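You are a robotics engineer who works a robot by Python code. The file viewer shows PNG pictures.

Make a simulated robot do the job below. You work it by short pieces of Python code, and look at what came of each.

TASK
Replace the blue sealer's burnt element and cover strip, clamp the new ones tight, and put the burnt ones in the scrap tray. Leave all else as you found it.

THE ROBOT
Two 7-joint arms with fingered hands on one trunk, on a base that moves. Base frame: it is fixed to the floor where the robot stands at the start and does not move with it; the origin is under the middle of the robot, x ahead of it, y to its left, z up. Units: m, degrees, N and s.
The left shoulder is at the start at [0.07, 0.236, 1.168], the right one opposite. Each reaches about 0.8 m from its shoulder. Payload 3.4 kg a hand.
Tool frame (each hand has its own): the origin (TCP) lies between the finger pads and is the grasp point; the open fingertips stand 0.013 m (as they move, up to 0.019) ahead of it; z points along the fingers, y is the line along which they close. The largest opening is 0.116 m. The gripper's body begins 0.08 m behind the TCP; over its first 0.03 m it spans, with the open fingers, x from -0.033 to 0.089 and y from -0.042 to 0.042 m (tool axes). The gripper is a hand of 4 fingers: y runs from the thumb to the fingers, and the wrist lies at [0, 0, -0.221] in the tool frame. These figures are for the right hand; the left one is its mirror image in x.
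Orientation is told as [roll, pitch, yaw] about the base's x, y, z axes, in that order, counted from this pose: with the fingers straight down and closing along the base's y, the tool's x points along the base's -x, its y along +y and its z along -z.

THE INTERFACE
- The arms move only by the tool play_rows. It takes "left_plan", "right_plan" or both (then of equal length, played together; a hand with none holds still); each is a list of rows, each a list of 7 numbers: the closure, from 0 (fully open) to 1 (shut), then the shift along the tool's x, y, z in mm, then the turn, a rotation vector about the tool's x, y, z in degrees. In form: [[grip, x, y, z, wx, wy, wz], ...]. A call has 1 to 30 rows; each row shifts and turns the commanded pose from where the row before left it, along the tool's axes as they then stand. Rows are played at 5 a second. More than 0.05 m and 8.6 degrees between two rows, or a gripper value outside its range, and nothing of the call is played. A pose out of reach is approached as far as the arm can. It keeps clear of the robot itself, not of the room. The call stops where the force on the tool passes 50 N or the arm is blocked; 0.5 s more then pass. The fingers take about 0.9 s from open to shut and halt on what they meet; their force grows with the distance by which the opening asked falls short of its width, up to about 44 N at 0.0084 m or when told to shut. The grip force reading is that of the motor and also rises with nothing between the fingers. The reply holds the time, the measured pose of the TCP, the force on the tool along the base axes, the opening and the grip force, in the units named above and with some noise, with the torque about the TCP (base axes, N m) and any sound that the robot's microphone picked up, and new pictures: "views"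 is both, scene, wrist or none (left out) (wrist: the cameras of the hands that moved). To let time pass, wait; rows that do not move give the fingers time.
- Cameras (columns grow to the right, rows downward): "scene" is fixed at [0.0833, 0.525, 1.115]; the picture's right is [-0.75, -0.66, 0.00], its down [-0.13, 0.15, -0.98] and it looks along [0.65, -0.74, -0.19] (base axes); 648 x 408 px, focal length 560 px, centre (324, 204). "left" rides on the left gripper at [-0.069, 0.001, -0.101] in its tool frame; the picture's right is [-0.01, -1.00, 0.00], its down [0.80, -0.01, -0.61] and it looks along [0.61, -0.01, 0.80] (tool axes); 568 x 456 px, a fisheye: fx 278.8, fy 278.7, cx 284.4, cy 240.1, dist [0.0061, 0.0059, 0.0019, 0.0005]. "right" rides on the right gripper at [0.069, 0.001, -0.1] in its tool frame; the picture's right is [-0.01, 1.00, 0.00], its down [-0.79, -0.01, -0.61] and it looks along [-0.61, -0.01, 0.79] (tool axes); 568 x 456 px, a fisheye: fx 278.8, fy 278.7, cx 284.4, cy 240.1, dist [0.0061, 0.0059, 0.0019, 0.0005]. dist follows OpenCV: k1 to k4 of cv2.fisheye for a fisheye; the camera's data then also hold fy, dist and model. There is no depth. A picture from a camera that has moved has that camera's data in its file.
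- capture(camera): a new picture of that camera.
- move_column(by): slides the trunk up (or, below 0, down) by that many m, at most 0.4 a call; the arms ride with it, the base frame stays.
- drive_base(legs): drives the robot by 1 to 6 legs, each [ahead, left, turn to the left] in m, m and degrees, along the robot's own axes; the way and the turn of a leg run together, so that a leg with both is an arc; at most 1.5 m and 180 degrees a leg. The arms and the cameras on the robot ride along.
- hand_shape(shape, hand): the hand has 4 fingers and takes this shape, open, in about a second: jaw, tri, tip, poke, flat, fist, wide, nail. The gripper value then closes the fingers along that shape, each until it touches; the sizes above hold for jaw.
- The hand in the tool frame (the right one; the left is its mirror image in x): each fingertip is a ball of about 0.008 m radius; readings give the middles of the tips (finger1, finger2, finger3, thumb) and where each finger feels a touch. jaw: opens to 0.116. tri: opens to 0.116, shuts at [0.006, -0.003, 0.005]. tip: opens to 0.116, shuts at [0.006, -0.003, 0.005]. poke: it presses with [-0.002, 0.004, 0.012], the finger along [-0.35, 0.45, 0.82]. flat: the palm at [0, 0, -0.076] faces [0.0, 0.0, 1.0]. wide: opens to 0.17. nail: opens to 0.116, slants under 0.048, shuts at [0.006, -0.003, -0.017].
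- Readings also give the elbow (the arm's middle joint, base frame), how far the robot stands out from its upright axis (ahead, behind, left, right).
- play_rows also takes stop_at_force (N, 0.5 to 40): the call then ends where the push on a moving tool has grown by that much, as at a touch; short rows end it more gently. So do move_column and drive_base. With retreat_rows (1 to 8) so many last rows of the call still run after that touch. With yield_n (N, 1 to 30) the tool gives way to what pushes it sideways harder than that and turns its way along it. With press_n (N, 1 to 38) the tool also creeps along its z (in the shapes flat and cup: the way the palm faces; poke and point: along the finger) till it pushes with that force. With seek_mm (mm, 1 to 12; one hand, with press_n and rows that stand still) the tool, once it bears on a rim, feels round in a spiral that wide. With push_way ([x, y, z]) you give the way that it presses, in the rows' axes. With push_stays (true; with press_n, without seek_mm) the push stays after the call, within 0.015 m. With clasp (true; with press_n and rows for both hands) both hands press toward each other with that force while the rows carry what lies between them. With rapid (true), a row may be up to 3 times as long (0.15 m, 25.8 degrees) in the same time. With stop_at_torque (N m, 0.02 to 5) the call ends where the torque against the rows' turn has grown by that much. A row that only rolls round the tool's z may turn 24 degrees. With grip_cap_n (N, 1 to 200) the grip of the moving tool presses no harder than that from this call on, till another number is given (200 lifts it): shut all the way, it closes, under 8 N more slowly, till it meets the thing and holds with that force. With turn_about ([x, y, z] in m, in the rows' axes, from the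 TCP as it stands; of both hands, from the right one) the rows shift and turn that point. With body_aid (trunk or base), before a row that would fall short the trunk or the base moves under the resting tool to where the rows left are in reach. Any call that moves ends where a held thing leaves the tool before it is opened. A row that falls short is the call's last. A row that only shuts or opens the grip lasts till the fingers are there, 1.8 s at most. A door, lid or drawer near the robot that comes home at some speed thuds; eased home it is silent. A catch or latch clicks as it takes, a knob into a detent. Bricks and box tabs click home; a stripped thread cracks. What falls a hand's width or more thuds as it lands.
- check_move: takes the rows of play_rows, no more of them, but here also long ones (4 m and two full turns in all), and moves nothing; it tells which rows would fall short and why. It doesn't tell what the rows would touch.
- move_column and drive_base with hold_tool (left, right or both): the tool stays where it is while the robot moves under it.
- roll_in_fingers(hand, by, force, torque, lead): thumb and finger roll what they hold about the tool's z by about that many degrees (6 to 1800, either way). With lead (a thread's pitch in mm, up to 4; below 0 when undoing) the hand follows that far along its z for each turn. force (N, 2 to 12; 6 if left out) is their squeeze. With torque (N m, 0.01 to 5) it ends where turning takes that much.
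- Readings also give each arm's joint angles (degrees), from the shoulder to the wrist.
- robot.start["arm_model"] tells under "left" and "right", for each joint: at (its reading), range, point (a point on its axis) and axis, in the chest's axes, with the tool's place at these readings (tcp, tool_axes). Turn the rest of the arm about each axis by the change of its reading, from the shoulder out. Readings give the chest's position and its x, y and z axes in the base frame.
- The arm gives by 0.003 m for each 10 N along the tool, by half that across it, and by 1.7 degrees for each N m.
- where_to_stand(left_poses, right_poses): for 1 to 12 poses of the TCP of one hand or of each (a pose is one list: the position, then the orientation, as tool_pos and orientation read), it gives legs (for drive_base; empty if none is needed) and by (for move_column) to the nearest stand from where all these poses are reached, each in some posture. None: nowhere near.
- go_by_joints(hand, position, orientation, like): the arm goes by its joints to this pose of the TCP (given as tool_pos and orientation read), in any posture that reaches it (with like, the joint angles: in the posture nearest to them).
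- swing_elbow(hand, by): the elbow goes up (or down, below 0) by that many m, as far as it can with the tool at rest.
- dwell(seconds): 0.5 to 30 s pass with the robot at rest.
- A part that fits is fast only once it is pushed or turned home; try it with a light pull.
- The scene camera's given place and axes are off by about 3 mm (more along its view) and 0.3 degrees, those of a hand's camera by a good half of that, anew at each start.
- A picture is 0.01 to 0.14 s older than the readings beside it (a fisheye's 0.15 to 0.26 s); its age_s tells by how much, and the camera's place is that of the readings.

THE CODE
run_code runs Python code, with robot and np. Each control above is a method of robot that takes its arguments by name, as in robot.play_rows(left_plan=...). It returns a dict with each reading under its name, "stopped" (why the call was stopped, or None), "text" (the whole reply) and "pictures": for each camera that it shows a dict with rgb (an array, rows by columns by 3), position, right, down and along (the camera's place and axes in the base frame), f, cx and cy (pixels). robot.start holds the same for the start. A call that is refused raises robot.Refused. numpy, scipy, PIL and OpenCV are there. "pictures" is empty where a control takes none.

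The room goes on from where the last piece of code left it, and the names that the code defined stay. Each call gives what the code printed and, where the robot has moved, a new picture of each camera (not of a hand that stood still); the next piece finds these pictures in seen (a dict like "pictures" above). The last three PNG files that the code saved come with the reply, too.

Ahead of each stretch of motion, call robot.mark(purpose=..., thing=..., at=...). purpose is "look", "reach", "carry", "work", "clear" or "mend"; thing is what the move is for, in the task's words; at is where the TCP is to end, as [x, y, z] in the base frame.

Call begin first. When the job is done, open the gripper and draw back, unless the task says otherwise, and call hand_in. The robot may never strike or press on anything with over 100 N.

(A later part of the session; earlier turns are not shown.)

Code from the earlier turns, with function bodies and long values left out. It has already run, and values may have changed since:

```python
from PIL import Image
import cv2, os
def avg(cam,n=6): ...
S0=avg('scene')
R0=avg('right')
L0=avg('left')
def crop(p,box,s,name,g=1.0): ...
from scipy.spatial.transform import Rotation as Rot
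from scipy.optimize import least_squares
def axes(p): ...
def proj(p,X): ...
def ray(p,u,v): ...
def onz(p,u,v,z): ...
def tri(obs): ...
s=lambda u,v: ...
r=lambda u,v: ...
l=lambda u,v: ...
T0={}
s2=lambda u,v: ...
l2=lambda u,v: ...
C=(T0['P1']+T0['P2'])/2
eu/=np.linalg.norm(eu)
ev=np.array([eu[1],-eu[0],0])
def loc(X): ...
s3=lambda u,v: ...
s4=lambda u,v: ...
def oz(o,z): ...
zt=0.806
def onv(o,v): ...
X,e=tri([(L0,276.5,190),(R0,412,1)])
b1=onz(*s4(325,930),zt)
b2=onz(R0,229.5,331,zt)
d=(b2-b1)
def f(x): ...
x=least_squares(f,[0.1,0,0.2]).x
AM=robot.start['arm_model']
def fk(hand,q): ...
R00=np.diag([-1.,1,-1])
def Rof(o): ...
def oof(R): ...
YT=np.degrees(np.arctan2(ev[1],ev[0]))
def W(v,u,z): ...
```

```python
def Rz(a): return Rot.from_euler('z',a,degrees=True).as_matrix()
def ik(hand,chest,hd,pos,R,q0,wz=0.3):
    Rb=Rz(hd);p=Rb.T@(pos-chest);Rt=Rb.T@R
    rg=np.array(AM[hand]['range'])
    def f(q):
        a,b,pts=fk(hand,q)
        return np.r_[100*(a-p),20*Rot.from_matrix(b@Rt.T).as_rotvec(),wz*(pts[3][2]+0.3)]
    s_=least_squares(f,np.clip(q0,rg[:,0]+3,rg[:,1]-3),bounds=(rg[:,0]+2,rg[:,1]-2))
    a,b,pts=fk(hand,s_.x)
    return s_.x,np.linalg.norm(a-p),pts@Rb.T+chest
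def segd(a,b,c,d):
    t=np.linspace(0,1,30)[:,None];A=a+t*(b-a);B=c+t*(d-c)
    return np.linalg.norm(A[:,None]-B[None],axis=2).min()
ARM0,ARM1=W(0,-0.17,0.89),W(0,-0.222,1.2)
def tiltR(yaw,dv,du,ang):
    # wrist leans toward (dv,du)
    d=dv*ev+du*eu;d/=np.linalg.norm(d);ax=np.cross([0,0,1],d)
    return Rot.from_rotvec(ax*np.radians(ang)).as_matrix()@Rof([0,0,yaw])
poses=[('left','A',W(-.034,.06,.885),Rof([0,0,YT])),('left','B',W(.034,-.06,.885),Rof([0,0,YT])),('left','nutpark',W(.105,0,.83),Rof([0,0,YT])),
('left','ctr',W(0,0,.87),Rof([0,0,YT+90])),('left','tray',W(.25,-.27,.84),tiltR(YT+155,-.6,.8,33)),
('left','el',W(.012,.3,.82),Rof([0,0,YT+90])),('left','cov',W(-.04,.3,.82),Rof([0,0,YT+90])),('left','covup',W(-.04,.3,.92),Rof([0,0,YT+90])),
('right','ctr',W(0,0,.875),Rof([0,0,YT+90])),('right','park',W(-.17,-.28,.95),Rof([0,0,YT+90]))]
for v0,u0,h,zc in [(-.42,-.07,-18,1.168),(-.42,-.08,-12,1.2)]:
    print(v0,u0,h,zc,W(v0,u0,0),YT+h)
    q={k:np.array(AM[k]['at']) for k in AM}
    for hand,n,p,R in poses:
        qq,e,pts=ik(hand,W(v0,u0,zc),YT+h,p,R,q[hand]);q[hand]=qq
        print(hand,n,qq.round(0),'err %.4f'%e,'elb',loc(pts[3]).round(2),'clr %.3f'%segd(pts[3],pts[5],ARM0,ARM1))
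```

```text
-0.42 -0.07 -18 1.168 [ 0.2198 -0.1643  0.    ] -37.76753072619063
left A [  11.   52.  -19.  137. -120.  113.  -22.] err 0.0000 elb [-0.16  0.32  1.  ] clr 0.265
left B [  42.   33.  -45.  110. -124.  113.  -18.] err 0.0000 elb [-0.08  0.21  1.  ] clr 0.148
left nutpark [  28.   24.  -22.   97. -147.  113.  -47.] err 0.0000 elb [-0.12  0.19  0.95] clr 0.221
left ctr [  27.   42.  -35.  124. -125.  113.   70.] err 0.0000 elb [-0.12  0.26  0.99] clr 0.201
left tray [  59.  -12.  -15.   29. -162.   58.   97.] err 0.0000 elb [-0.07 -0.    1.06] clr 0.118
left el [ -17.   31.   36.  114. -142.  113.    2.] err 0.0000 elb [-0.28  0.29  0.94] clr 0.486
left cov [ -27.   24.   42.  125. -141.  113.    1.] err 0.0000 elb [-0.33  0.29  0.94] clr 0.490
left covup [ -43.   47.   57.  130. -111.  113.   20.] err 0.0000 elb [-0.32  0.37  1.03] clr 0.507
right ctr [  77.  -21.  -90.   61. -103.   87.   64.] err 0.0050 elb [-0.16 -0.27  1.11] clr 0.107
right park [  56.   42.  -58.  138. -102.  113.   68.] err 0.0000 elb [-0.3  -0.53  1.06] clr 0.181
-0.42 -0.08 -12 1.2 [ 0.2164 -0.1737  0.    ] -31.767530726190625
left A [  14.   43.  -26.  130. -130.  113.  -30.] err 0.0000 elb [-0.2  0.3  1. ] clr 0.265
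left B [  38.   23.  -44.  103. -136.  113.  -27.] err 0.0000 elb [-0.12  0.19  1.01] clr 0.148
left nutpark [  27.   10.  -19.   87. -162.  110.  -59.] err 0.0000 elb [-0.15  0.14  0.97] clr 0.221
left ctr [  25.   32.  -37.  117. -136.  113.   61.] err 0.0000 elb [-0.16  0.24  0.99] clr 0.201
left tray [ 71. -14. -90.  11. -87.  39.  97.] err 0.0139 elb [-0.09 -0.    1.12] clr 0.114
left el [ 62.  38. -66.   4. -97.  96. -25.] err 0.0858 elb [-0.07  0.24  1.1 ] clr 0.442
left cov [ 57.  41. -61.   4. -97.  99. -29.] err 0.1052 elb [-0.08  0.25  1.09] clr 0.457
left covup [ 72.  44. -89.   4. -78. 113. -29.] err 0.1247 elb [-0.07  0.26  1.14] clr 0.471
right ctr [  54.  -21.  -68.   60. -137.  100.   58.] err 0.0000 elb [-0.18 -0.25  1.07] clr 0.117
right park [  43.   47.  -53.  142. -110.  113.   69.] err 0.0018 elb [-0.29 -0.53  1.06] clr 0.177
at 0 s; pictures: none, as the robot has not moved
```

```python
ST=dict(robot.start); GR={'left':0.0,'right':0.0}
def upd(r):
    for k,v in r.items():
        if k!='pictures': ST[k]=v
    return r
def pose(h): return np.array(ST[h+'_tool_pos'],float),Rof(ST[h+'_orientation'])
def path(h,wps,step=0.035,ang=7.5,n=None,ease=True,start=None):
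    """wps: list of (pos,R,grip). Smooth path, rounded corners; returns list of poses"""
    p0,R0_=start if start is not None else pose(h)
    Ps=[p0];Rs=[R0_];Gs=[GR[h]]
    for p,R,g in wps:
        Ps.append(Ps[-1] if p is None else np.array(p,float));Rs.append(Rs[-1] if R is None else R);Gs.append(Gs[-1] if g is None else g)
    cost=[max(np.linalg.norm(Ps[i+1]-Ps[i])/step,np.degrees(Rot.from_matrix(Rs[i].T@Rs[i+1]).magnitude())/ang,1e-3) for i in range(len(wps))]
    cs=np.r_[0,np.cumsum(cost)];tot=cs[-1]
    N=n or max(1,int(np.ceil(tot+(1.2 if ease and tot>1.5 else 0))))
    w=np.ones(N)
    if ease and N>2: w[0]=0.5;w[-1]=0.35
    t=np.cumsum(w)/w.sum()*tot;out=[]
    for x in t:
        i=min(np.searchsorted(cs,x-1e-9)-1,len(wps)-1);i=max(i,0);a=min((x-cs[i])/cost[i],1)
        out.append((Ps[i]+a*(Ps[i+1]-Ps[i]),Rs[i]@Rot.from_rotvec(a*Rot.from_matrix(Rs[i].T@Rs[i+1]).as_rotvec()).as_matrix(),Gs[i]+a*(Gs[i+1]-Gs[i])))
    return (p0,R0_),out
def torows(st,out):
    p,R=st;rows=[]
    for q,Q,g in out:
        rows.append([float(np.clip(g,0,1))]+list(map(float,1000*R.T@(q-p)))+list(map(float,np.degrees(Rot.from_matrix(R.T@Q).as_rotvec()))));p,R=q,Q
    return rows
def show(h):
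    p,R=pose(h)
    print(h,'loc',loc(p).round(4),'ori',ST[h+'_orientation'],'F',ST[h+'_contact_force'],'T',ST[h+'_ft_torque'],'gap',ST[h+'_finger_gap'],'gf',ST[h+'_grasp_force'],'elb',loc(ST[h+'_elbow']).round(2),'q',ST[h+'_joint angles'])
def extra(r):
    known=('clock','left_','right_','trunk travel','robot x','stands out','chest')
    for ln in r['text'].split('\n'):
        if not ln.startswith(known) or 'touch' in ln: print('  >',ln)
def play(L=None,Rr=None,**kw):
    if L is not None: kw['left_plan']=L
    if Rr is not None: kw['right_plan']=Rr
    r=upd(robot.play_rows(**kw))
    if L is not None: GR['left']=L[-1][0];show('left')
    if Rr is not None: GR['right']=Rr[-1][0];show('right')
    if r['stopped']: print('STOPPED',r['stopped'])
    extra(r);return r
def mv(h,wps,step=0.035,ang=7.5,n=None,ease=True,**kw):
    rows=torows(*path(h,wps,step,ang,n,ease))
    return play(L=rows,**kw) if h=='left' else play(Rr=rows,**kw)
def chk(h,wps,**k):
    rows=torows(*path(h,wps,**k));print(len(rows),robot.check_move(**{h+'_plan':rows})['text'])
HD=-36.;B1=W(-.42,-.07,0)
torob=lambda X: Rz(-HD)@(X-B1)+np.array([0.003,0.002,0])
pL=torob(W(-.034,.06,.97));pR=torob(W(-.15,-.27,.98));print(pL,pR)
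wl=[(pL,Rof([0,0,YT-HD]),0.0)];wr=[(pR,Rof([0,0,YT+90-HD]),0.0)]
rr=torows(*path('right',wr));rl=torows(*path('left',wl,n=len(rr)))
print(len(rr),robot.check_move(left_plan=rl,right_plan=rr)['text'])
```

```text
[0.3373 0.2347 0.97  ] [ 0.3181 -0.1146  0.98  ]
16 every row is in reach
left fingertips at the last pose, as now bent (base frame): [[0.336, 0.304, 0.964], [0.299, 0.294, 0.964], [0.336, 0.167, 0.964], [0.372, 0.178, 0.964]]
right fingertips at the last pose, as now bent (base frame): [[0.26, -0.15, 0.975], [0.249, -0.114, 0.975], [0.376, -0.077, 0.975], [0.387, -0.113, 0.975]]
at 0 s; pictures: scene
```

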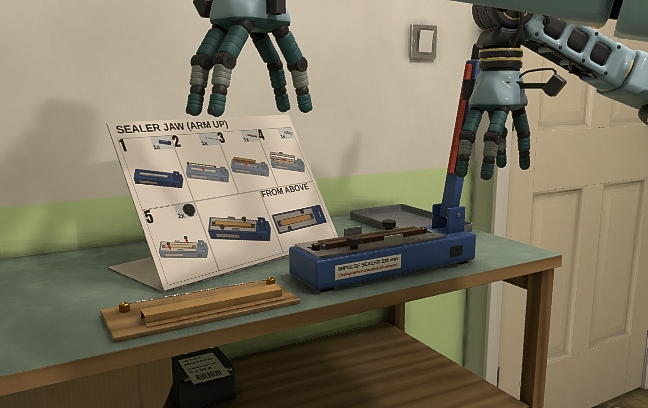

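```python
robot.mark(purpose='reach',thing="the sealer's near thumb nut",at=W(-.034,.06,.97).tolist())
play(L=rl,Rr=rr)
r_=upd(robot.hand_shape(shape='tip',hand='left'));print(r_['left_fingertips'],r_['left_finger_gap'])
th=np.radians(HD);V=np.array([[np.sin(th),-(1-np.cos(th))],[1-np.cos(th),np.sin(th)]])/th
leg=np.linalg.solve(V,B1[:2]-np.array(ST['robot x, y, heading'][:2]));print(leg)
r_=upd(robot.drive_base(legs=[[float(leg[0]),float(leg[1]),HD]]));print(r_['text'])
show('left');show('right')
```

```text
left loc [-0.445   0.3456  0.9696] ori [0.1, -0.1, 16.1] F [0.1, -0.1, 0.3] T [-0.04, -0.01, -0.02] gap 0.1159 gf 0.2 elb [-0.69  0.53  1.17] q [92.9, 74.6, -88.4, 137.4, -86.4, 92.5, -11.0]
right loc [-0.3448  0.0107  0.9791] ori [0.3, 0.1, 106.2] F [-0.5, 0.1, -0.3] T [0.0, 0.0, 0.01] gap 0.1157 gf 0.1 elb [-0.28 -0.28  1.14] q [78.6, 44.8, -72.8, 134.9, -89.4, 102.3, 72.8]
  > left joints allow a turn about the tool's z of: [160.0, -180.0]
  > right joints allow a turn about the tool's z of: [100.0, -240.0]
[[-0.0196, 0.066, 0.0049], [0.0185, 0.0656, 0.0047], [0.0188, -0.0654, 0.0044], [-0.0193, -0.0657, 0.0049]] 0.1159
[ 0.2616 -0.0926]
clock: 8.1
left_tool_pos: [0.6281, -0.1618, 0.9708]
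left_orientation: [-0.1, -0.2, -18.7]
left_contact_force: [1.0, -0.1, -0.6]
left_ft_torque: [0.0, -0.03, 0.06]
left_finger_gap: 0.1159
left_grasp_force: 0.1
left_shape: tip
left_fingertips: [[-0.0196, 0.066, 0.0049], [0.0185, 0.0656, 0.0047], [0.0188, -0.0654, 0.0044], [-0.0193, -0.0657, 0.0049]]
left_joint angles: [92.9, 74.6, -88.3, 137.4, -86.4, 92.5, -11.0]
left_elbow: [0.6371, 0.1419, 1.1783]
right_tool_pos: [0.4123, -0.4381, 0.9786]
right_orientation: [0.3, 0.2, 71.3]
right_contact_force: [0.4, 0.2, -0.2]
right_ft_torque: [-0.04, -0.01, 0.01]
right_finger_gap: 0.1157
right_grasp_force: 0.1
right_shape: jaw
right_fingertips: [[0.0186, 0.0664, 0.0054], [-0.0192, 0.0657, 0.005], [-0.0189, -0.0662, 0.0052], [0.0184, -0.0653, 0.0051]]
right_joint angles: [78.6, 44.9, -72.8, 135.0, -89.3, 102.3, 72.8]
right_elbow: [0.2147, -0.6628, 1.1348]
trunk travel left (down, up): [-0.678, 0.262]
robot x, y, heading: [0.2191, -0.1663, -34.6]
stands out: [0.43, 0.263, 0.555, 0.477]
chest position: [0.2193, -0.1652, 1.1711]
chest axes: [[0.8209, -0.5711, -0.0017], [0.5711, 0.8209, -0.0006], [0.0018, -0.0005, 1.0]]
left loc [-0.0366  0.0705  0.9708] ori [-0.1, -0.2, -18.7] F [1.0, -0.1, -0.6] T [0.0, -0.03, 0.06] gap 0.1159 gf 0.1 elb [-0.13  0.36  1.18] q [92.9, 74.6, -88.3, 137.4, -86.4, 92.5, -11.0]
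right loc [-0.1462 -0.2625  0.9786] ori [0.3, 0.2, 71.3] F [0.4, 0.2, -0.2] T [-0.04, -0.01, 0.01] gap 0.1157 gf 0.1 elb [-0.26 -0.54  1.13] q [78.6, 44.9, -72.8, 135.0, -89.3, 102.3, 72.8]
at 8 s; pictures: scene, right, left
```

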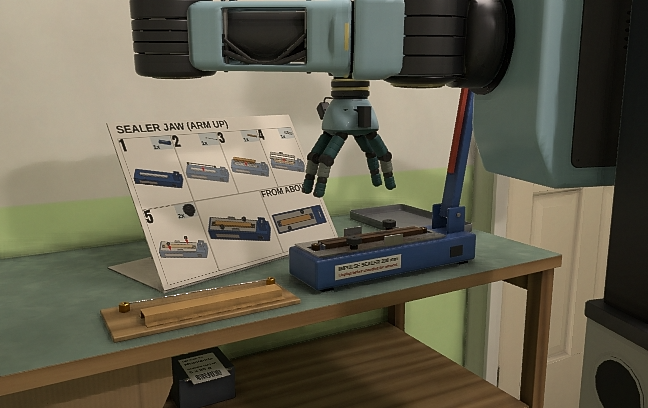

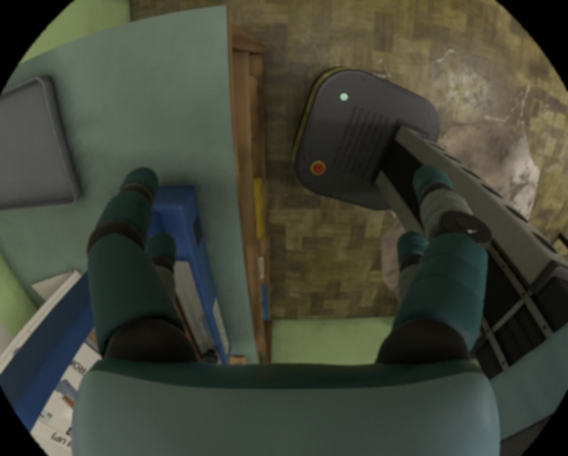

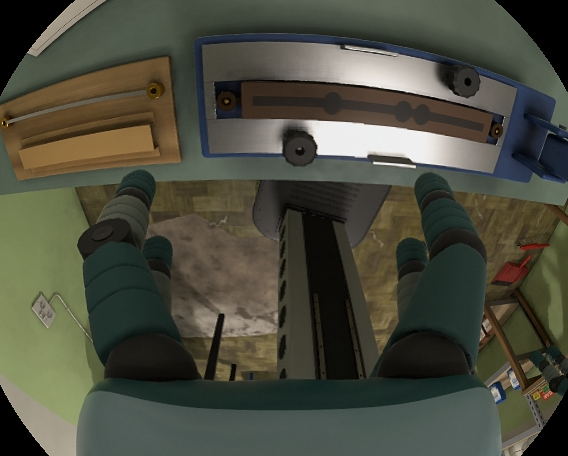

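```python
def avg(cam,n=5):
    ps=[robot.capture(camera=cam)['pictures'][cam] for i in range(n)]
    p=dict(ps[-1]); p['rgb']=np.clip(np.mean([q['rgb'].astype(float) for q in ps],0),0,255).astype(np.uint8)
    for k in ['position','right','down','along']: p[k]=np.mean([q[k] for q in ps],0)
    return p
L1=avg('left');R1=avg('right');S1=avg('scene')
from PIL import ImageDraw
def ortho(p,z,vr,ur,res=0.0002,name=None,g=0.7,grid=0.01,marks=()):
    """top view on plane z; up=+v, left=+u"""
    us=np.arange(ur[1],ur[0],-res)-res/2;vs=np.arange(vr[1],vr[0],-res)-res/2
    U,V=np.meshgrid(us,vs);X=C[None]+V.reshape(-1,1)*ev+U.reshape(-1,1)*eu;X[:,2]=z
    uv=proj(p,X).astype(np.float32)-0.5
    a=cv2.remap(p['rgb'],uv[:,0].reshape(U.shape),uv[:,1].reshape(U.shape),cv2.INTER_CUBIC)
    a=(255*(a/255.)**g).astype(np.uint8)
    if name:
        im=Image.fromarray(a);d=ImageDraw.Draw(im)
        if grid:
            for u in np.arange(np.ceil(ur[0]/grid)*grid,ur[1],grid):
                x=(ur[1]-u)/res;d.line([x,0,x,8],fill=(255,255,0));d.text((x+2,8),'%d'%round(u*1000),fill=(255,255,0))
            for v in np.arange(np.ceil(vr[0]/grid)*grid,vr[1],grid):
                y=(vr[1]-v)/res;d.line([0,y,8,y],fill=(255,255,0));d.text((10,y-5),'%d'%round(v*1000),fill=(255,255,0))
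        for v,u in marks:
            x=(ur[1]-u)/res;y=(vr[1]-v)/res;d.line([x-6,y,x+6,y],fill=(255,0,0));d.line([x,y-6,x,y+6],fill=(255,0,0))
        im.save(name)
    return a
crop(L1,(190,25,380,185),7,'a.png',0.6);crop(L1,(378,25,568,185),7,'b.png',0.6);crop(L1,(0,45,190,185),7,'c.png',0.7)
```

```text
at 8 s; pictures: a.png, b.png, c.png
```

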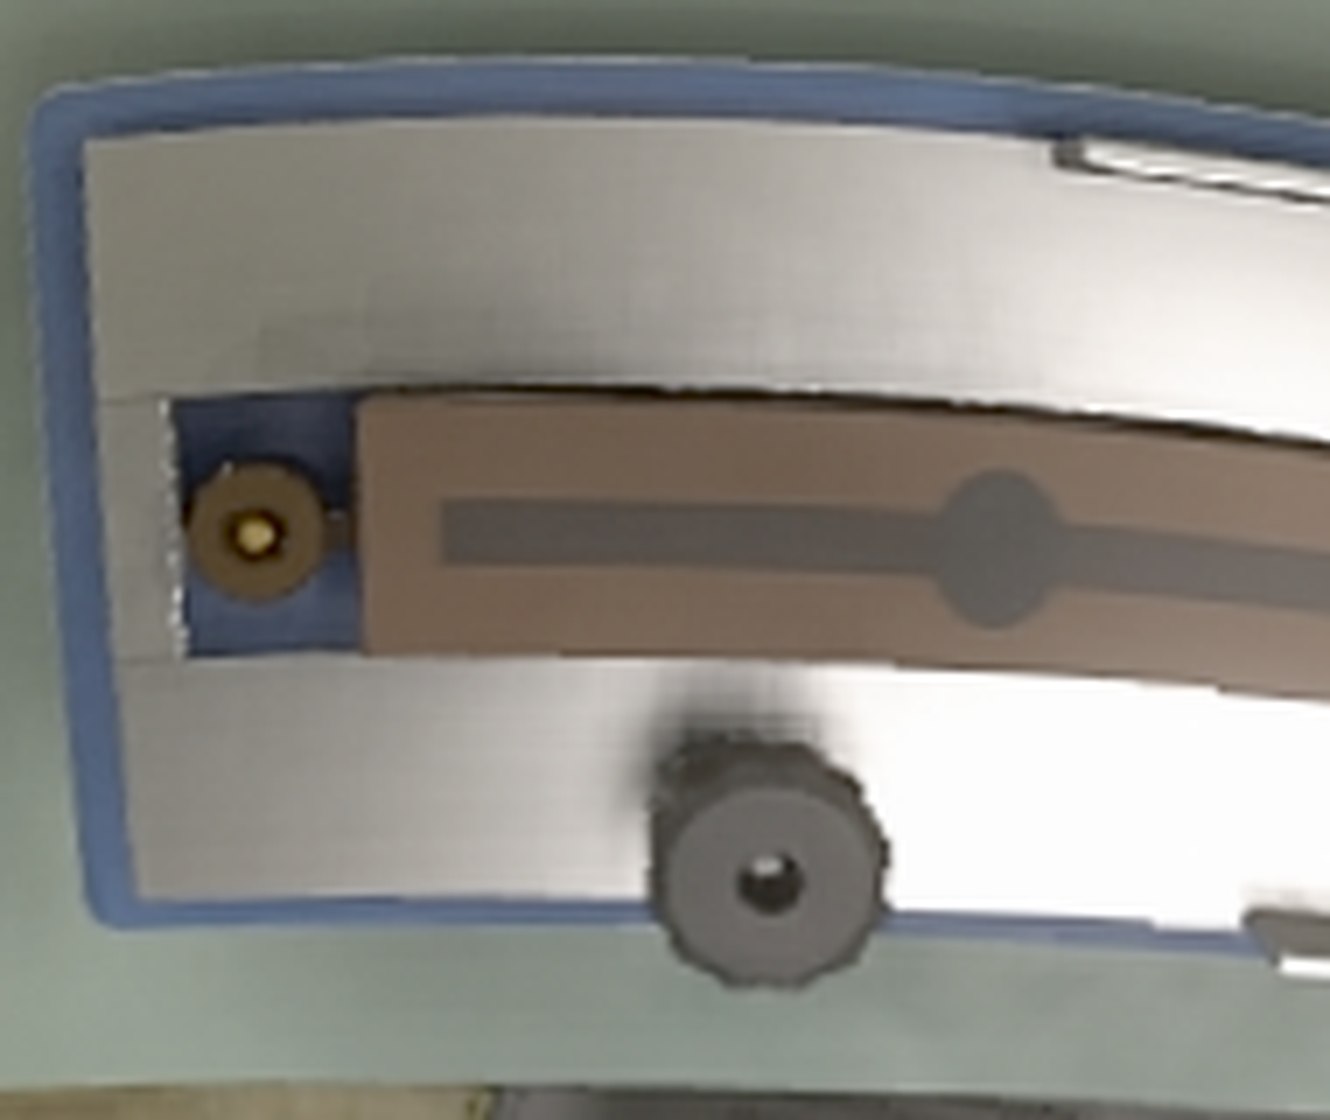

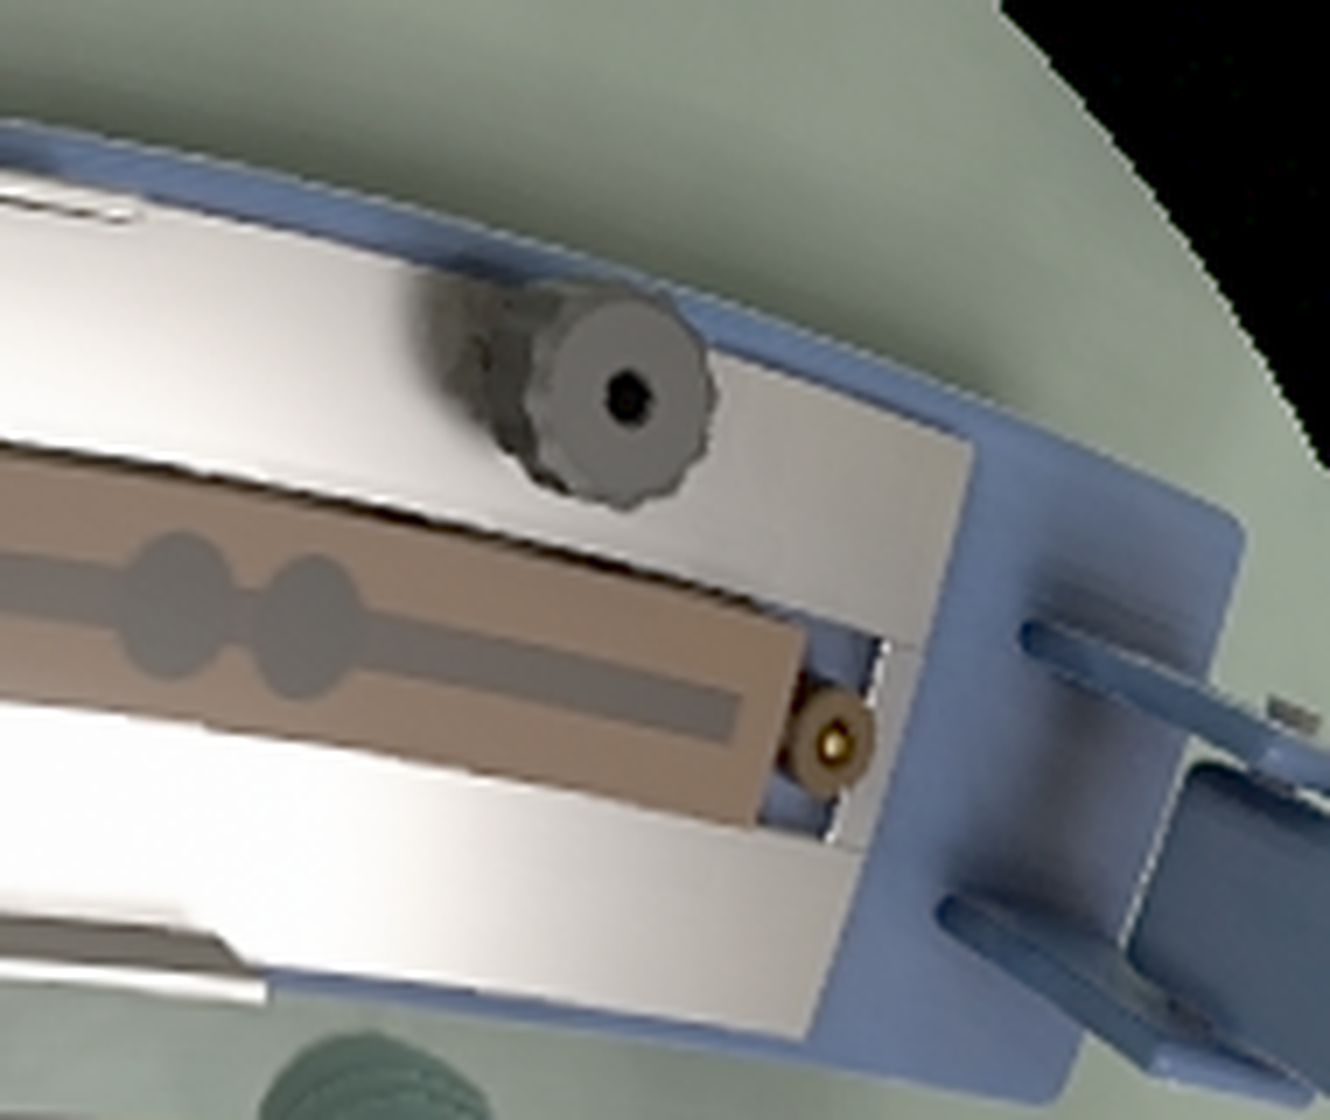

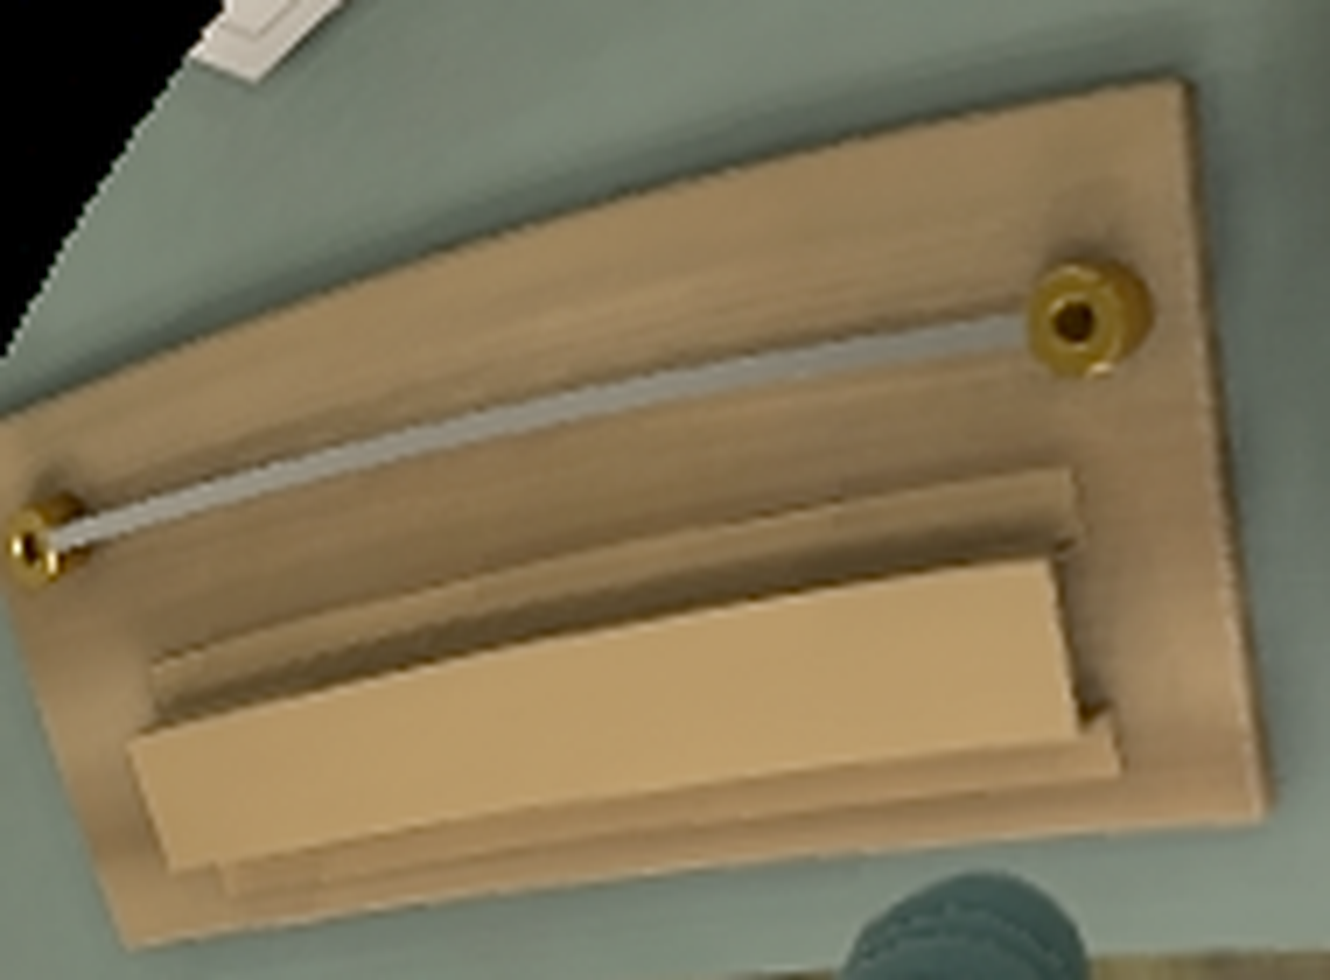

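```python
VIEWS={'S':(S0,'scene',0),'L0':(L0,'left',1),'R0':(R0,'right',1),'L1':(L1,'left',0),'R1':(R1,'right',0)}
OBS=[]
def add(view,x0,y0,sc,d,sig=0.4):
    for k,(u,v) in d.items(): OBS.append((view,k,x0+u/sc,y0+v/sc,sig))
nm={id(S0):'S',id(L0):'L0',id(R0):'R0'}
for k,o in pts0.items() if 'pts0' in globals() else []: pass
add('S',275,180,6,dict(A=(475,345),B=(687,242),P1=(243,386),P2=(890,289),pl_nearL=(265,462),pl_farL=(120,385),pl_nearR=(1028,335),tabN_L=(657,339),tabN_R=(767,324),tabF_L=(416,291),tabF_R=(520,278),cov_farL=(260,368),cov_farR=(835,279)),0.5)
add('R0',140,195,5,dict(A=(1030,513),B=(510,575),P1=(1126,578),P2=(344,406),pl_nearL=(1255,483),pl_farL=(1105,657),pl_nearR=(303,250),pl_farR=(266,478),tabN_R=(697,398),tabF_L=(826,638),tabF_R=(703,617),cov_farL=(1080,606),cov_farR=(382,457),ringR=(1273,515)),0.6)
add('L0',410,0,6,dict(A=(506,551),B=(887,597),P1=(373,287),P2=(879,789),pl_nearL=(220,402),pl_farL=(371,84),pl_nearR=(822,925),tabN_L=(620,700),tabN_R=(688,775),tabF_L=(692,347),tabF_R=(778,442),cov_farL=(440,268),cov_farR=(888,738)),0.5)
add('S',90,265,6,dict(ringR=(1084,80),ringL=(207,231),boardNR=(1260,205),covNR=(1150,140),flNR=(1168,203),covFL=(305,267),covNL=(330,305),flNL=(345,375),boardNL=(143,440)),0.6)
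add('L0',220,0,6,dict(ringR=(1141,68),boardNR=(1040,380),covNR=(1015,268),covFR=(1062,170),flNR=(980,306),flFR=(1062,134)))
add('L1',190,25,7,dict(A=(770,882),P1=(257,534),pl_farL=(84,141),pl_nearL=(138,897),cov_farL=(360,402),cov_nearL=(365,655),tabF_L=(1085,152),tabN_L=(1281,964)))
add('L1',378,25,7,dict(B=(628,398),P2=(835,744),pl_farR=(974,443),pl_nearR=(805,1036),cov_farR=(808,628),cov_nearR=(756,826),tabN_R=(266,993),tabF_R=(137,208)))
add('L1',0,45,7,dict(ringR=(1076,320),ringL=(35,547),covFR=(1050,558),covNR=(1080,732),covFL=(127,742),covNL=(168,873),flNR=(1120,773),flFR=(1070,467),flNL=(226,897),boardNR=(1262,818),boardNL=(128,947)))
CAL={c:np.zeros(6) for c in ['scene','left','right']};PT={};VOFF={}
def corr(p,cam,cal=None,off=None):
    c=CAL[cam] if cal is None else cal
    M=axes(p);q=dict(p);q['position']=p['position']+c[:3]@M
    M2=Rot.from_rotvec(c[3:]).as_matrix().T@M
    if off is not None:
        q['position']=q['position']+off[:3];M2=M2@Rot.from_rotvec(off[3:]).as_matrix().T
    q['right'],q['down'],q['along']=M2;return q
def BA(verbose=True,only=None):
    from collections import Counter
    cnt=Counter(o[1] for o in OBS);names=[k for k in cnt if cnt[k]>1];ob=[o for o in OBS if o[1] in names]
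    for k in names:
        if k not in PT: PT[k]=tri([(VIEWS[o[0]][0],o[2],o[3]) for o in ob if o[1]==k])[0]
    vs=[v for v in VIEWS if any(o[0]==v for o in ob)];cams=list(CAL)
    idx={v:([names.index(o[1]) for o in ob if o[0]==v],np.array([o[2:5] for o in ob if o[0]==v])) for v in vs}
    x0=np.r_[np.concatenate([CAL[c] for c in cams]),np.concatenate([VOFF.get(v,np.zeros(6)) for v in vs]),np.concatenate([PT[k] for k in names])]
    def f(x,det=False):
        cal=x[:18].reshape(3,6);vo=x[18:18+6*len(vs)].reshape(-1,6);P_=x[18+6*len(vs):].reshape(-1,3);res=[];D={}
        for i,v in enumerate(vs):
            p,cam,old=VIEWS[v];q=corr(p,cam,cal[cams.index(cam)],vo[i]);ii,m=idx[v]
            e=proj(q,P_[ii])-m[:,:2];D[v]=e;res.append((e/m[:,2:3]).ravel())
            res.append(vo[i]/(np.array([.0001]*3+[.0001]*3) if cam=='scene' else np.array([.001,.001,.0007,.0015,.0015,.002]) if old else np.array([.0003]*3+[.001]*3)))
        for i,c in enumerate(cams): res.append(cal[i]/(np.array([.003,.003,.005]+[.005]*3)*(1 if c=='scene' else .55)))
        return D if det else np.concatenate(res)
    s_=least_squares(f,x0,loss='soft_l1',f_scale=2,x_scale=1e-3);x=s_.x
    for i,c in enumerate(cams): CAL[c]=x[6*i:6*i+6]
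    for i,v in enumerate(vs): VOFF[v]=x[18+6*i:24+6*i]
    cov=np.linalg.inv(s_.jac.T@s_.jac);sd=np.sqrt(np.diag(cov))[18+6*len(vs):].reshape(-1,3)
    for i,k in enumerate(names):
        PT[k]=x[18+6*len(vs):].reshape(-1,3)[i]
        if verbose and (only is None or k in only): print(k,(1000*loc(PT[k])).round(1),(1000*sd[i]).round(1))
    print({v:round(float(np.sqrt((e**2).mean())),2) for v,e in f(x,True).items()})
    for c in cams: print(c,(CAL[c][:3]*1000).round(1),np.degrees(CAL[c][3:]).round(2))
BA()
```

```text
A [-34.2  60.2 881.4] [1.7 1.3 1.9]
B [ 33.5 -58.7 881.6] [1.7 1.6 2. ]
P1 [ -0.9 112.8 867.9] [1.8 1.4 1.9]
P2 [  -0.  -111.7  868. ] [1.7 1.6 2. ]
pl_nearL [-43.2 130.2 861.3] [1.7 1.4 1.9]
pl_farL [ 41.5 130.7 861.8] [1.9 1.4 1.9]
pl_nearR [ -41.7 -129.4  861.2] [1.6 1.6 2. ]
tabN_L [-41.3   4.5 877.2] [1.6 1.4 1.9]
tabN_R [-41.5 -32.5 876.4] [1.6 1.4 1.9]
tabF_L [ 40.5  34.1 875.9] [1.8 1.4 2. ]
tabF_R [ 40.6  -2.6 876.1] [1.8 1.4 2. ]
cov_farL [ 12.5 101.8 869.6] [1.8 1.4 1.9]
cov_farR [  13.2 -100.3  870. ] [1.7 1.6 2. ]
pl_farR [  43.1 -129.   861.4] [1.7 1.8 2.1]
ringR [  7.5 190.8 819.8] [1.9 1.4 2. ]
ringL [ 10.9 414.9 819.7] [2.2 1.9 2.1]
boardNR [-69.7 177.2 808.8] [1.7 1.4 1.9]
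covNR [-50.4 198.  822.2] [1.8 1.4 1.9]
flNR [-60.9 198.3 810.4] [1.8 1.4 1.9]
covFL [-28.4 400.6 822.2] [2.1 1.9 2. ]
covNL [-54.4 400.6 822.7] [2.  1.9 2. ]
flNL [-65.3 400.7 810.6] [2.  1.9 2.1]
boardNL [-73.5 443.7 807.7] [2.1 2.  2.1]
covFR [-24.7 198.1 822.3] [1.8 1.4 2. ]
flFR [-14.1 198.3 811.7] [1.8 1.5 2. ]
{'S': 0.29, 'L0': 0.31, 'R0': 0.49, 'L1': 0.11}
scene [ 0.2 -0.6 -1.9] [-0.22 -0.01  0.08]
left [ 0.6 -0.2  3.2] [-0.03  0.05  0.01]
right [0.3 1.3 0.1] [-0.15  0.01  0.02]
at 8 s; pictures: none, as the robot has not moved
```

```python
RN=Rof([0,0,YT])
def tips(h,pr=True):
    p,R=pose(h);t=np.array(ST[h+'_fingertips']);w=p+t@R.T
    if pr: print('tips tool',(t*1000).round(1).tolist(),'\n loc',[(1000*loc(x)).round(1).tolist() for x in w])
    return t,w
tg=PT['A']+[0,0,0.022]-RN@np.array([-0.008,-0.002,0.005])
robot.mark(purpose='reach',thing="the sealer's near thumb nut",at=tg.tolist())
mv('left',[(tg,RN,0.70)],step=0.02)
tips('left');
```

```text
left loc [-0.0418  0.0618  0.9104] ori [0.1, 0.1, -19.6] F [0.1, 0.0, -0.2] T [0.01, 0.02, -0.01] gap 0.0358 gf 0.0 elb [-0.12  0.35  1.16] q [84.9, 72.6, -93.7, 137.3, -97.4, 85.4, -9.6]
  > left joints allow a turn about the tool's z of: [160.0, -180.0]
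tips tool [[-18.8, 27.4, 5.4], [19.4, 27.1, 5.3], [19.2, -26.4, 4.8], [-18.5, -26.1, 4.8]] 
 loc [[-23.1, 89.3, 905.0], [-61.3, 88.8, 905.2], [-60.9, 35.3, 905.6], [-23.2, 35.8, 905.5]]
at 10 s; pictures: scene, left
```

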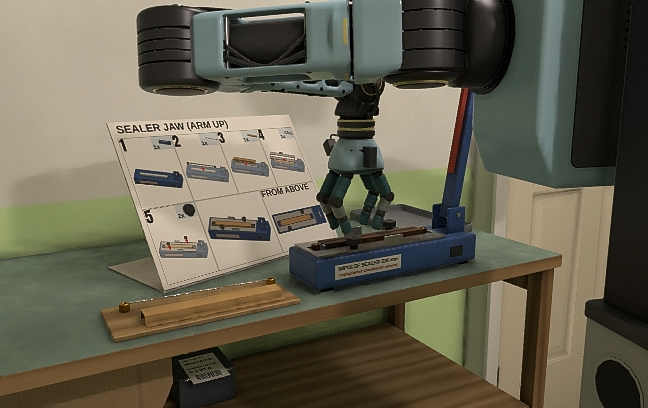

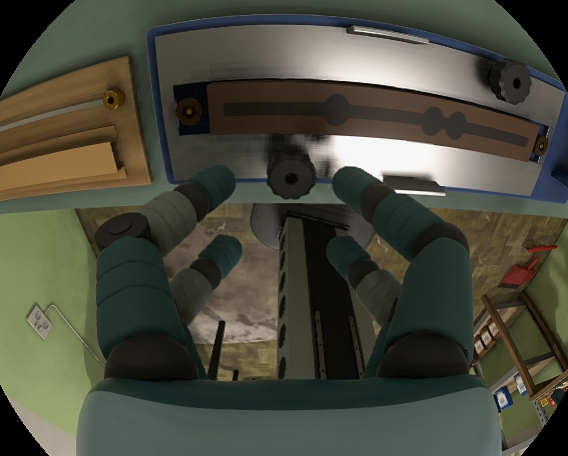

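```python
L2=avg('left');VIEWS['L2']=(L2,'left',0)
def overlay(p,cam,box,sc,name,pts={},balls=[],g=0.6,lines=[]):
    q=corr(p,cam);im=crop(p,box,sc,name,g);d=ImageDraw.Draw(im)
    T=lambda uv:(uv-np.array(box[:2]))*sc
    for k,X in pts.items():
        x,y=T(proj(q,X)[0]);d.line([x-5,y,x+5,y],fill=(255,0,0));d.line([x,y-5,x,y+5],fill=(255,0,0))
    for X in balls:
        n=X-q['position'];n/=np.linalg.norm(n);a=np.cross(n,[0.3,.5,1]);a/=np.linalg.norm(a);b=np.cross(n,a)
        t=np.linspace(0,2*np.pi,40)[:,None];uv=T(proj(q,X+0.008*(np.cos(t)*a+np.sin(t)*b)))
        d.line([tuple(x) for x in uv],fill=(255,255,0))
    for Ln in lines:
        Ln=np.array(Ln);pp=np.concatenate([np.linspace(Ln[i],Ln[i+1],12) for i in range(len(Ln)-1)])
        d.line([tuple(x) for x in T(proj(q,pp))],fill=(0,255,255))
    im.save(name)
t,w=tips('left',False)
overlay(L2,'left',(190,135,390,285),7,'a.png',PT,w)
crop(L2,(90,15,290,195),7,'b.png',0.6);crop(L2,(368,15,568,205),7,'c.png',0.6)
```

```text
at 10 s; pictures: a.png, b.png, c.png
```

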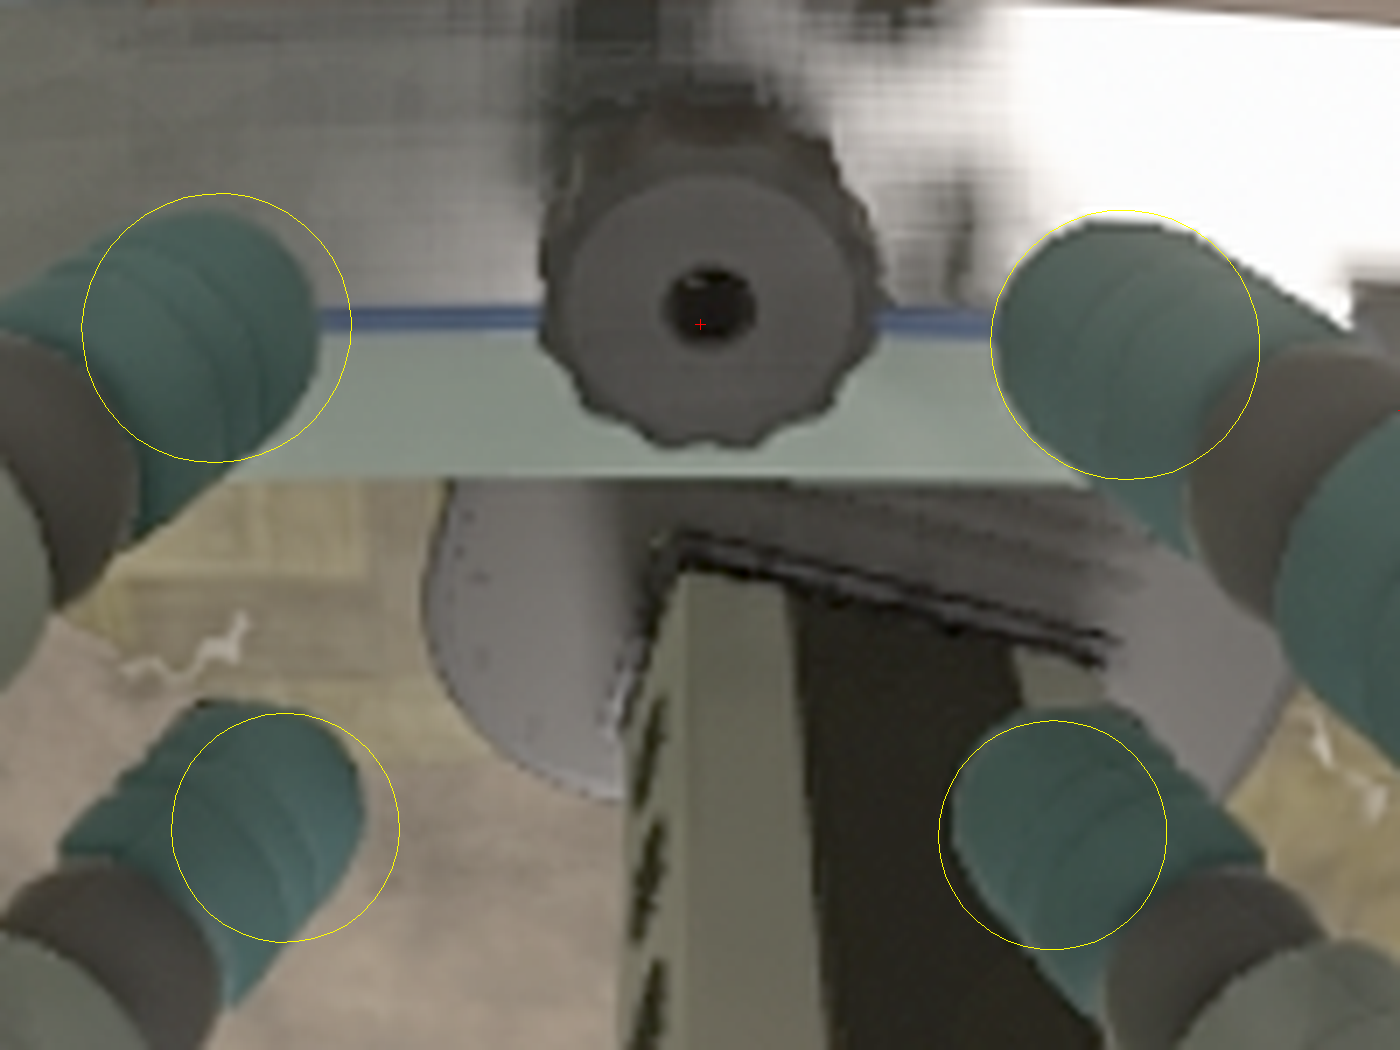

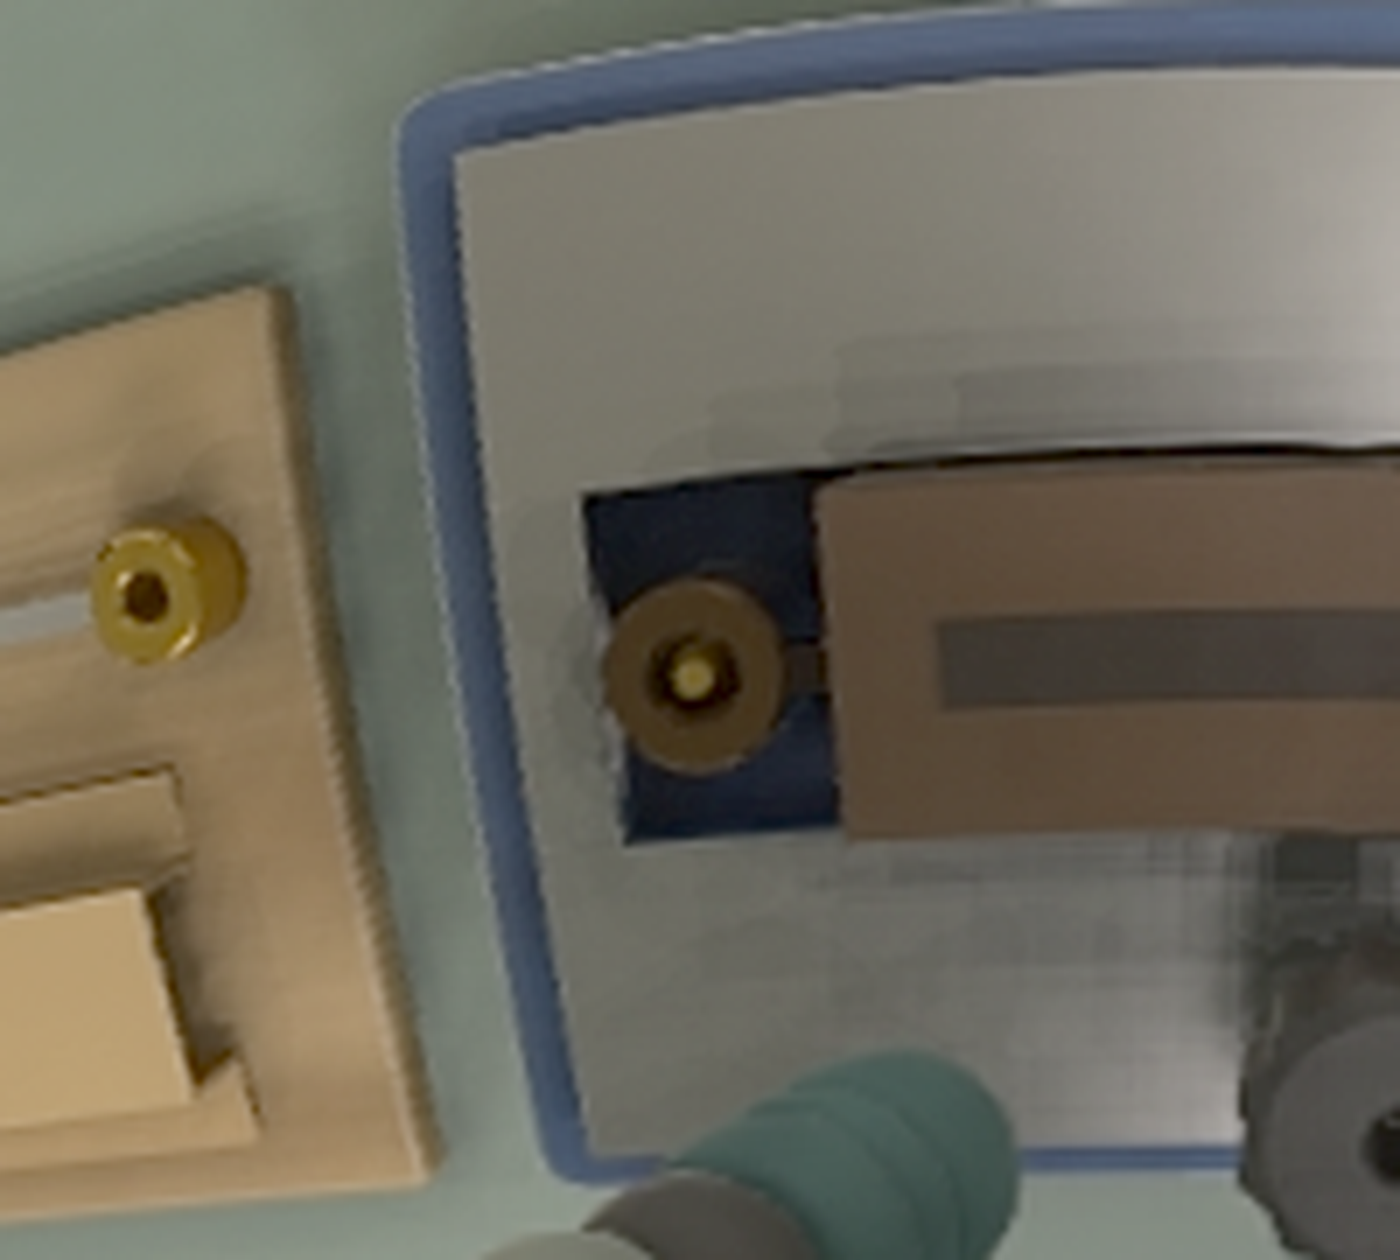

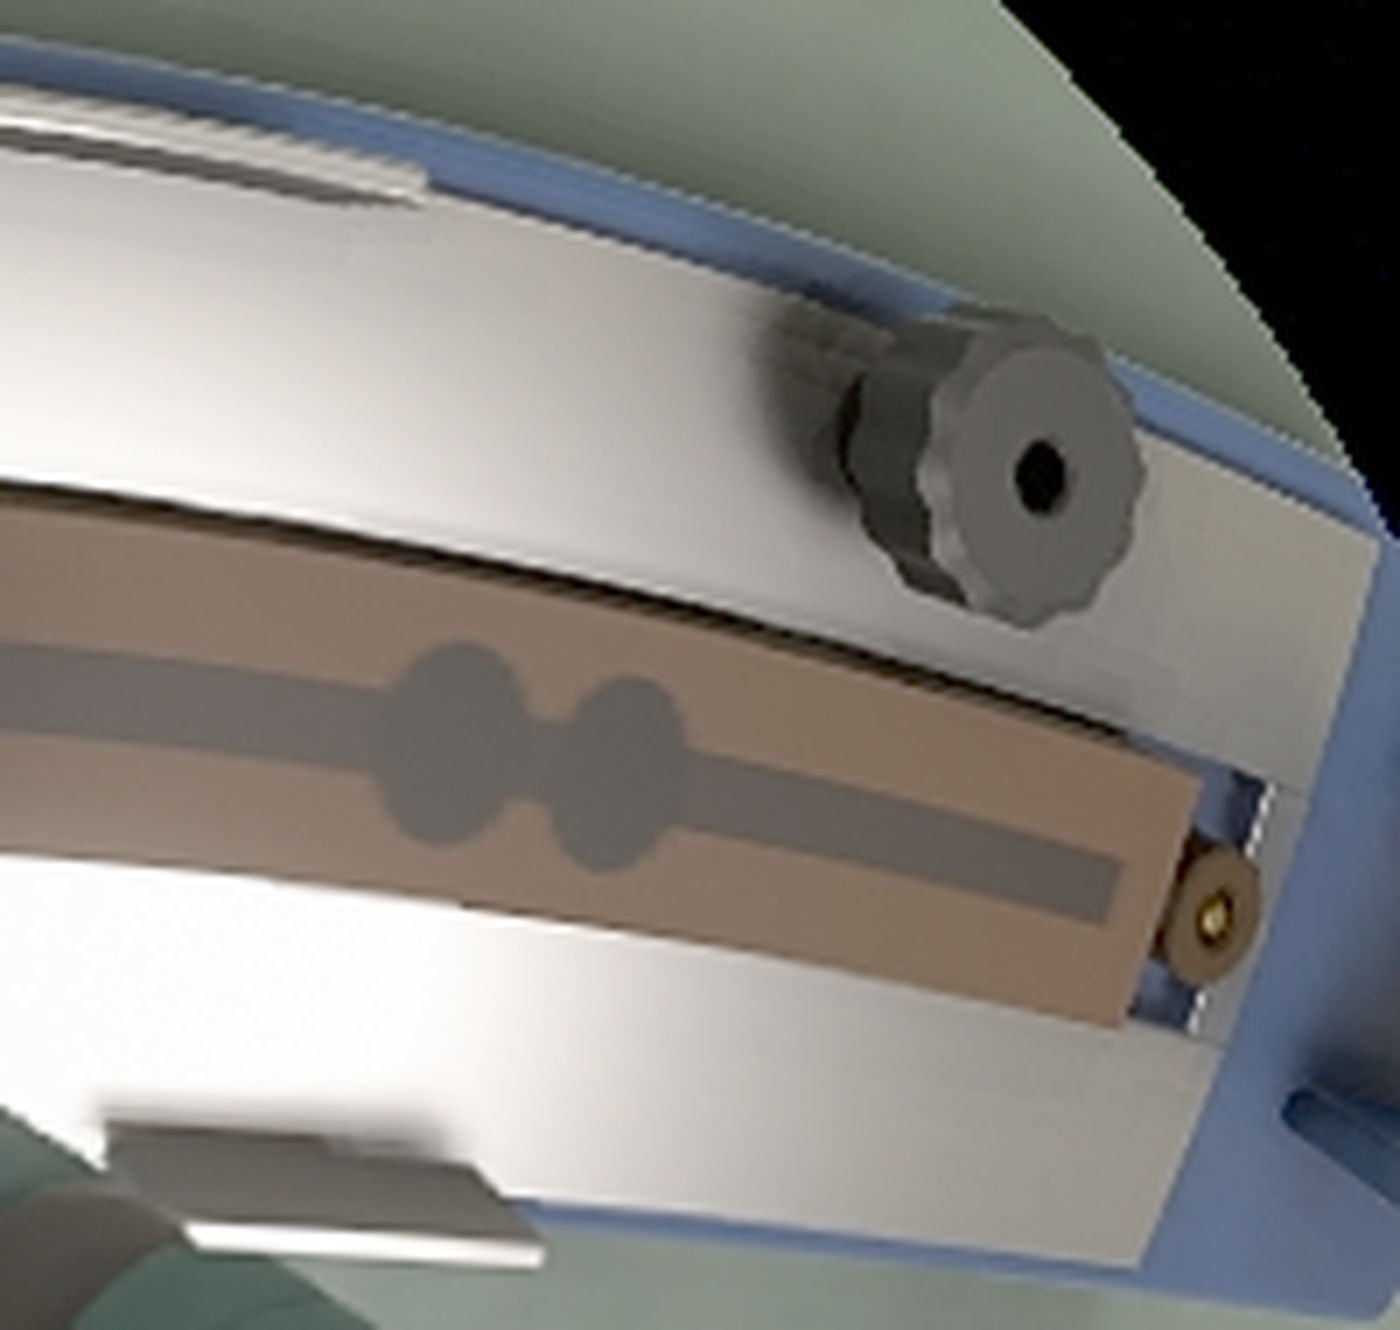

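```python
add('L2',190,135,7,dict(A=(710,308)))
add('L2',90,15,7,dict(P1=(692,678),pl_farL=(455,156),cov_farL=(816,487),cov_nearL=(848,841),ringR=(146,597),covFR=(143,888),covNR=(194,1101),flNR=(259,1138),flFR=(172,772),boardNR=(428,1183)))
add('L2',368,15,7,dict(B=(1040,476),P2=(1214,916),pl_farR=(1380,540),pl_nearR=(1141,1268),cov_farR=(1203,780),cov_nearR=(1121,1028),tabN_L=(190,1235),tabN_R=(543,1254),tabF_R=(424,183)))
BA()
r_=robot.capture(camera='left');print(r_.keys())
```

```text
A [-33.1  60.1 880.4] [1.6 1.3 1.8]
B [ 34.8 -59.4 880.2] [1.6 1.5 1.9]
P1 [  0.4 113.1 867. ] [1.7 1.3 1.8]
P2 [   1.3 -112.7  866.6] [1.6 1.6 1.9]
pl_nearL [-42.2 130.4 860.3] [1.6 1.3 1.8]
pl_farL [ 42.9 130.9 860.6] [1.7 1.4 1.9]
pl_nearR [ -40.8 -130.3  860.3] [1.6 1.6 1.9]
tabN_L [-40.1   3.  876.3] [1.6 1.4 1.9]
tabN_R [-40.3 -33.1 875. ] [1.6 1.4 1.8]
tabF_L [ 41.9  33.9 874.9] [1.7 1.4 1.9]
tabF_R [ 42.3  -3.1 875. ] [1.7 1.4 1.9]
cov_farL [ 14.  102.  868.7] [1.7 1.3 1.9]
cov_farR [  14.3 -101.2  869. ] [1.6 1.6 1.9]
pl_farR [  44.4 -130.2  860.1] [1.6 1.8 2. ]
ringR [  8.7 191.3 818.8] [1.8 1.4 1.9]
ringL [ 12.1 416.3 818.4] [2.1 1.9 2.1]
boardNR [-68.8 177.4 807.2] [1.7 1.4 1.9]
covNR [-49.6 198.4 821.1] [1.7 1.4 1.9]
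flNR [-60.1 198.6 809.2] [1.7 1.4 1.9]
covFL [-27.3 401.8 820.9] [2.  1.9 2. ]
covNL [-53.4 401.8 821.4] [2.  1.9 2. ]
flNL [-64.3 401.9 809.2] [2.  1.9 2. ]
boardNL [-72.6 445.  806.3] [2.  1.9 2. ]
covFR [-23.5 198.5 820.7] [1.7 1.4 1.9]
flFR [-12.9 198.7 809.9] [1.7 1.4 1.9]
cov_nearL [-12.8 102.  868.3] [1.7 1.6 3.3]
cov_nearR [ -12.1 -103.2  867.1] [2.1 2.6 3. ]
{'S': 0.31, 'L0': 0.33, 'R0': 0.52, 'L1': 0.27, 'L2': 0.34}
scene [-0.  -0.4 -4.5] [-0.24 -0.03  0.08]
left [ 0.2 -0.5  2.7] [0.06 0.07 0.01]
right [-0.2  1.2 -0.2] [-0.15 -0.    0.05]
dict_keys(['stopped', 'text', 'taken', 'pictures'])
at 10 s; pictures: none, as the robot has not moved
```

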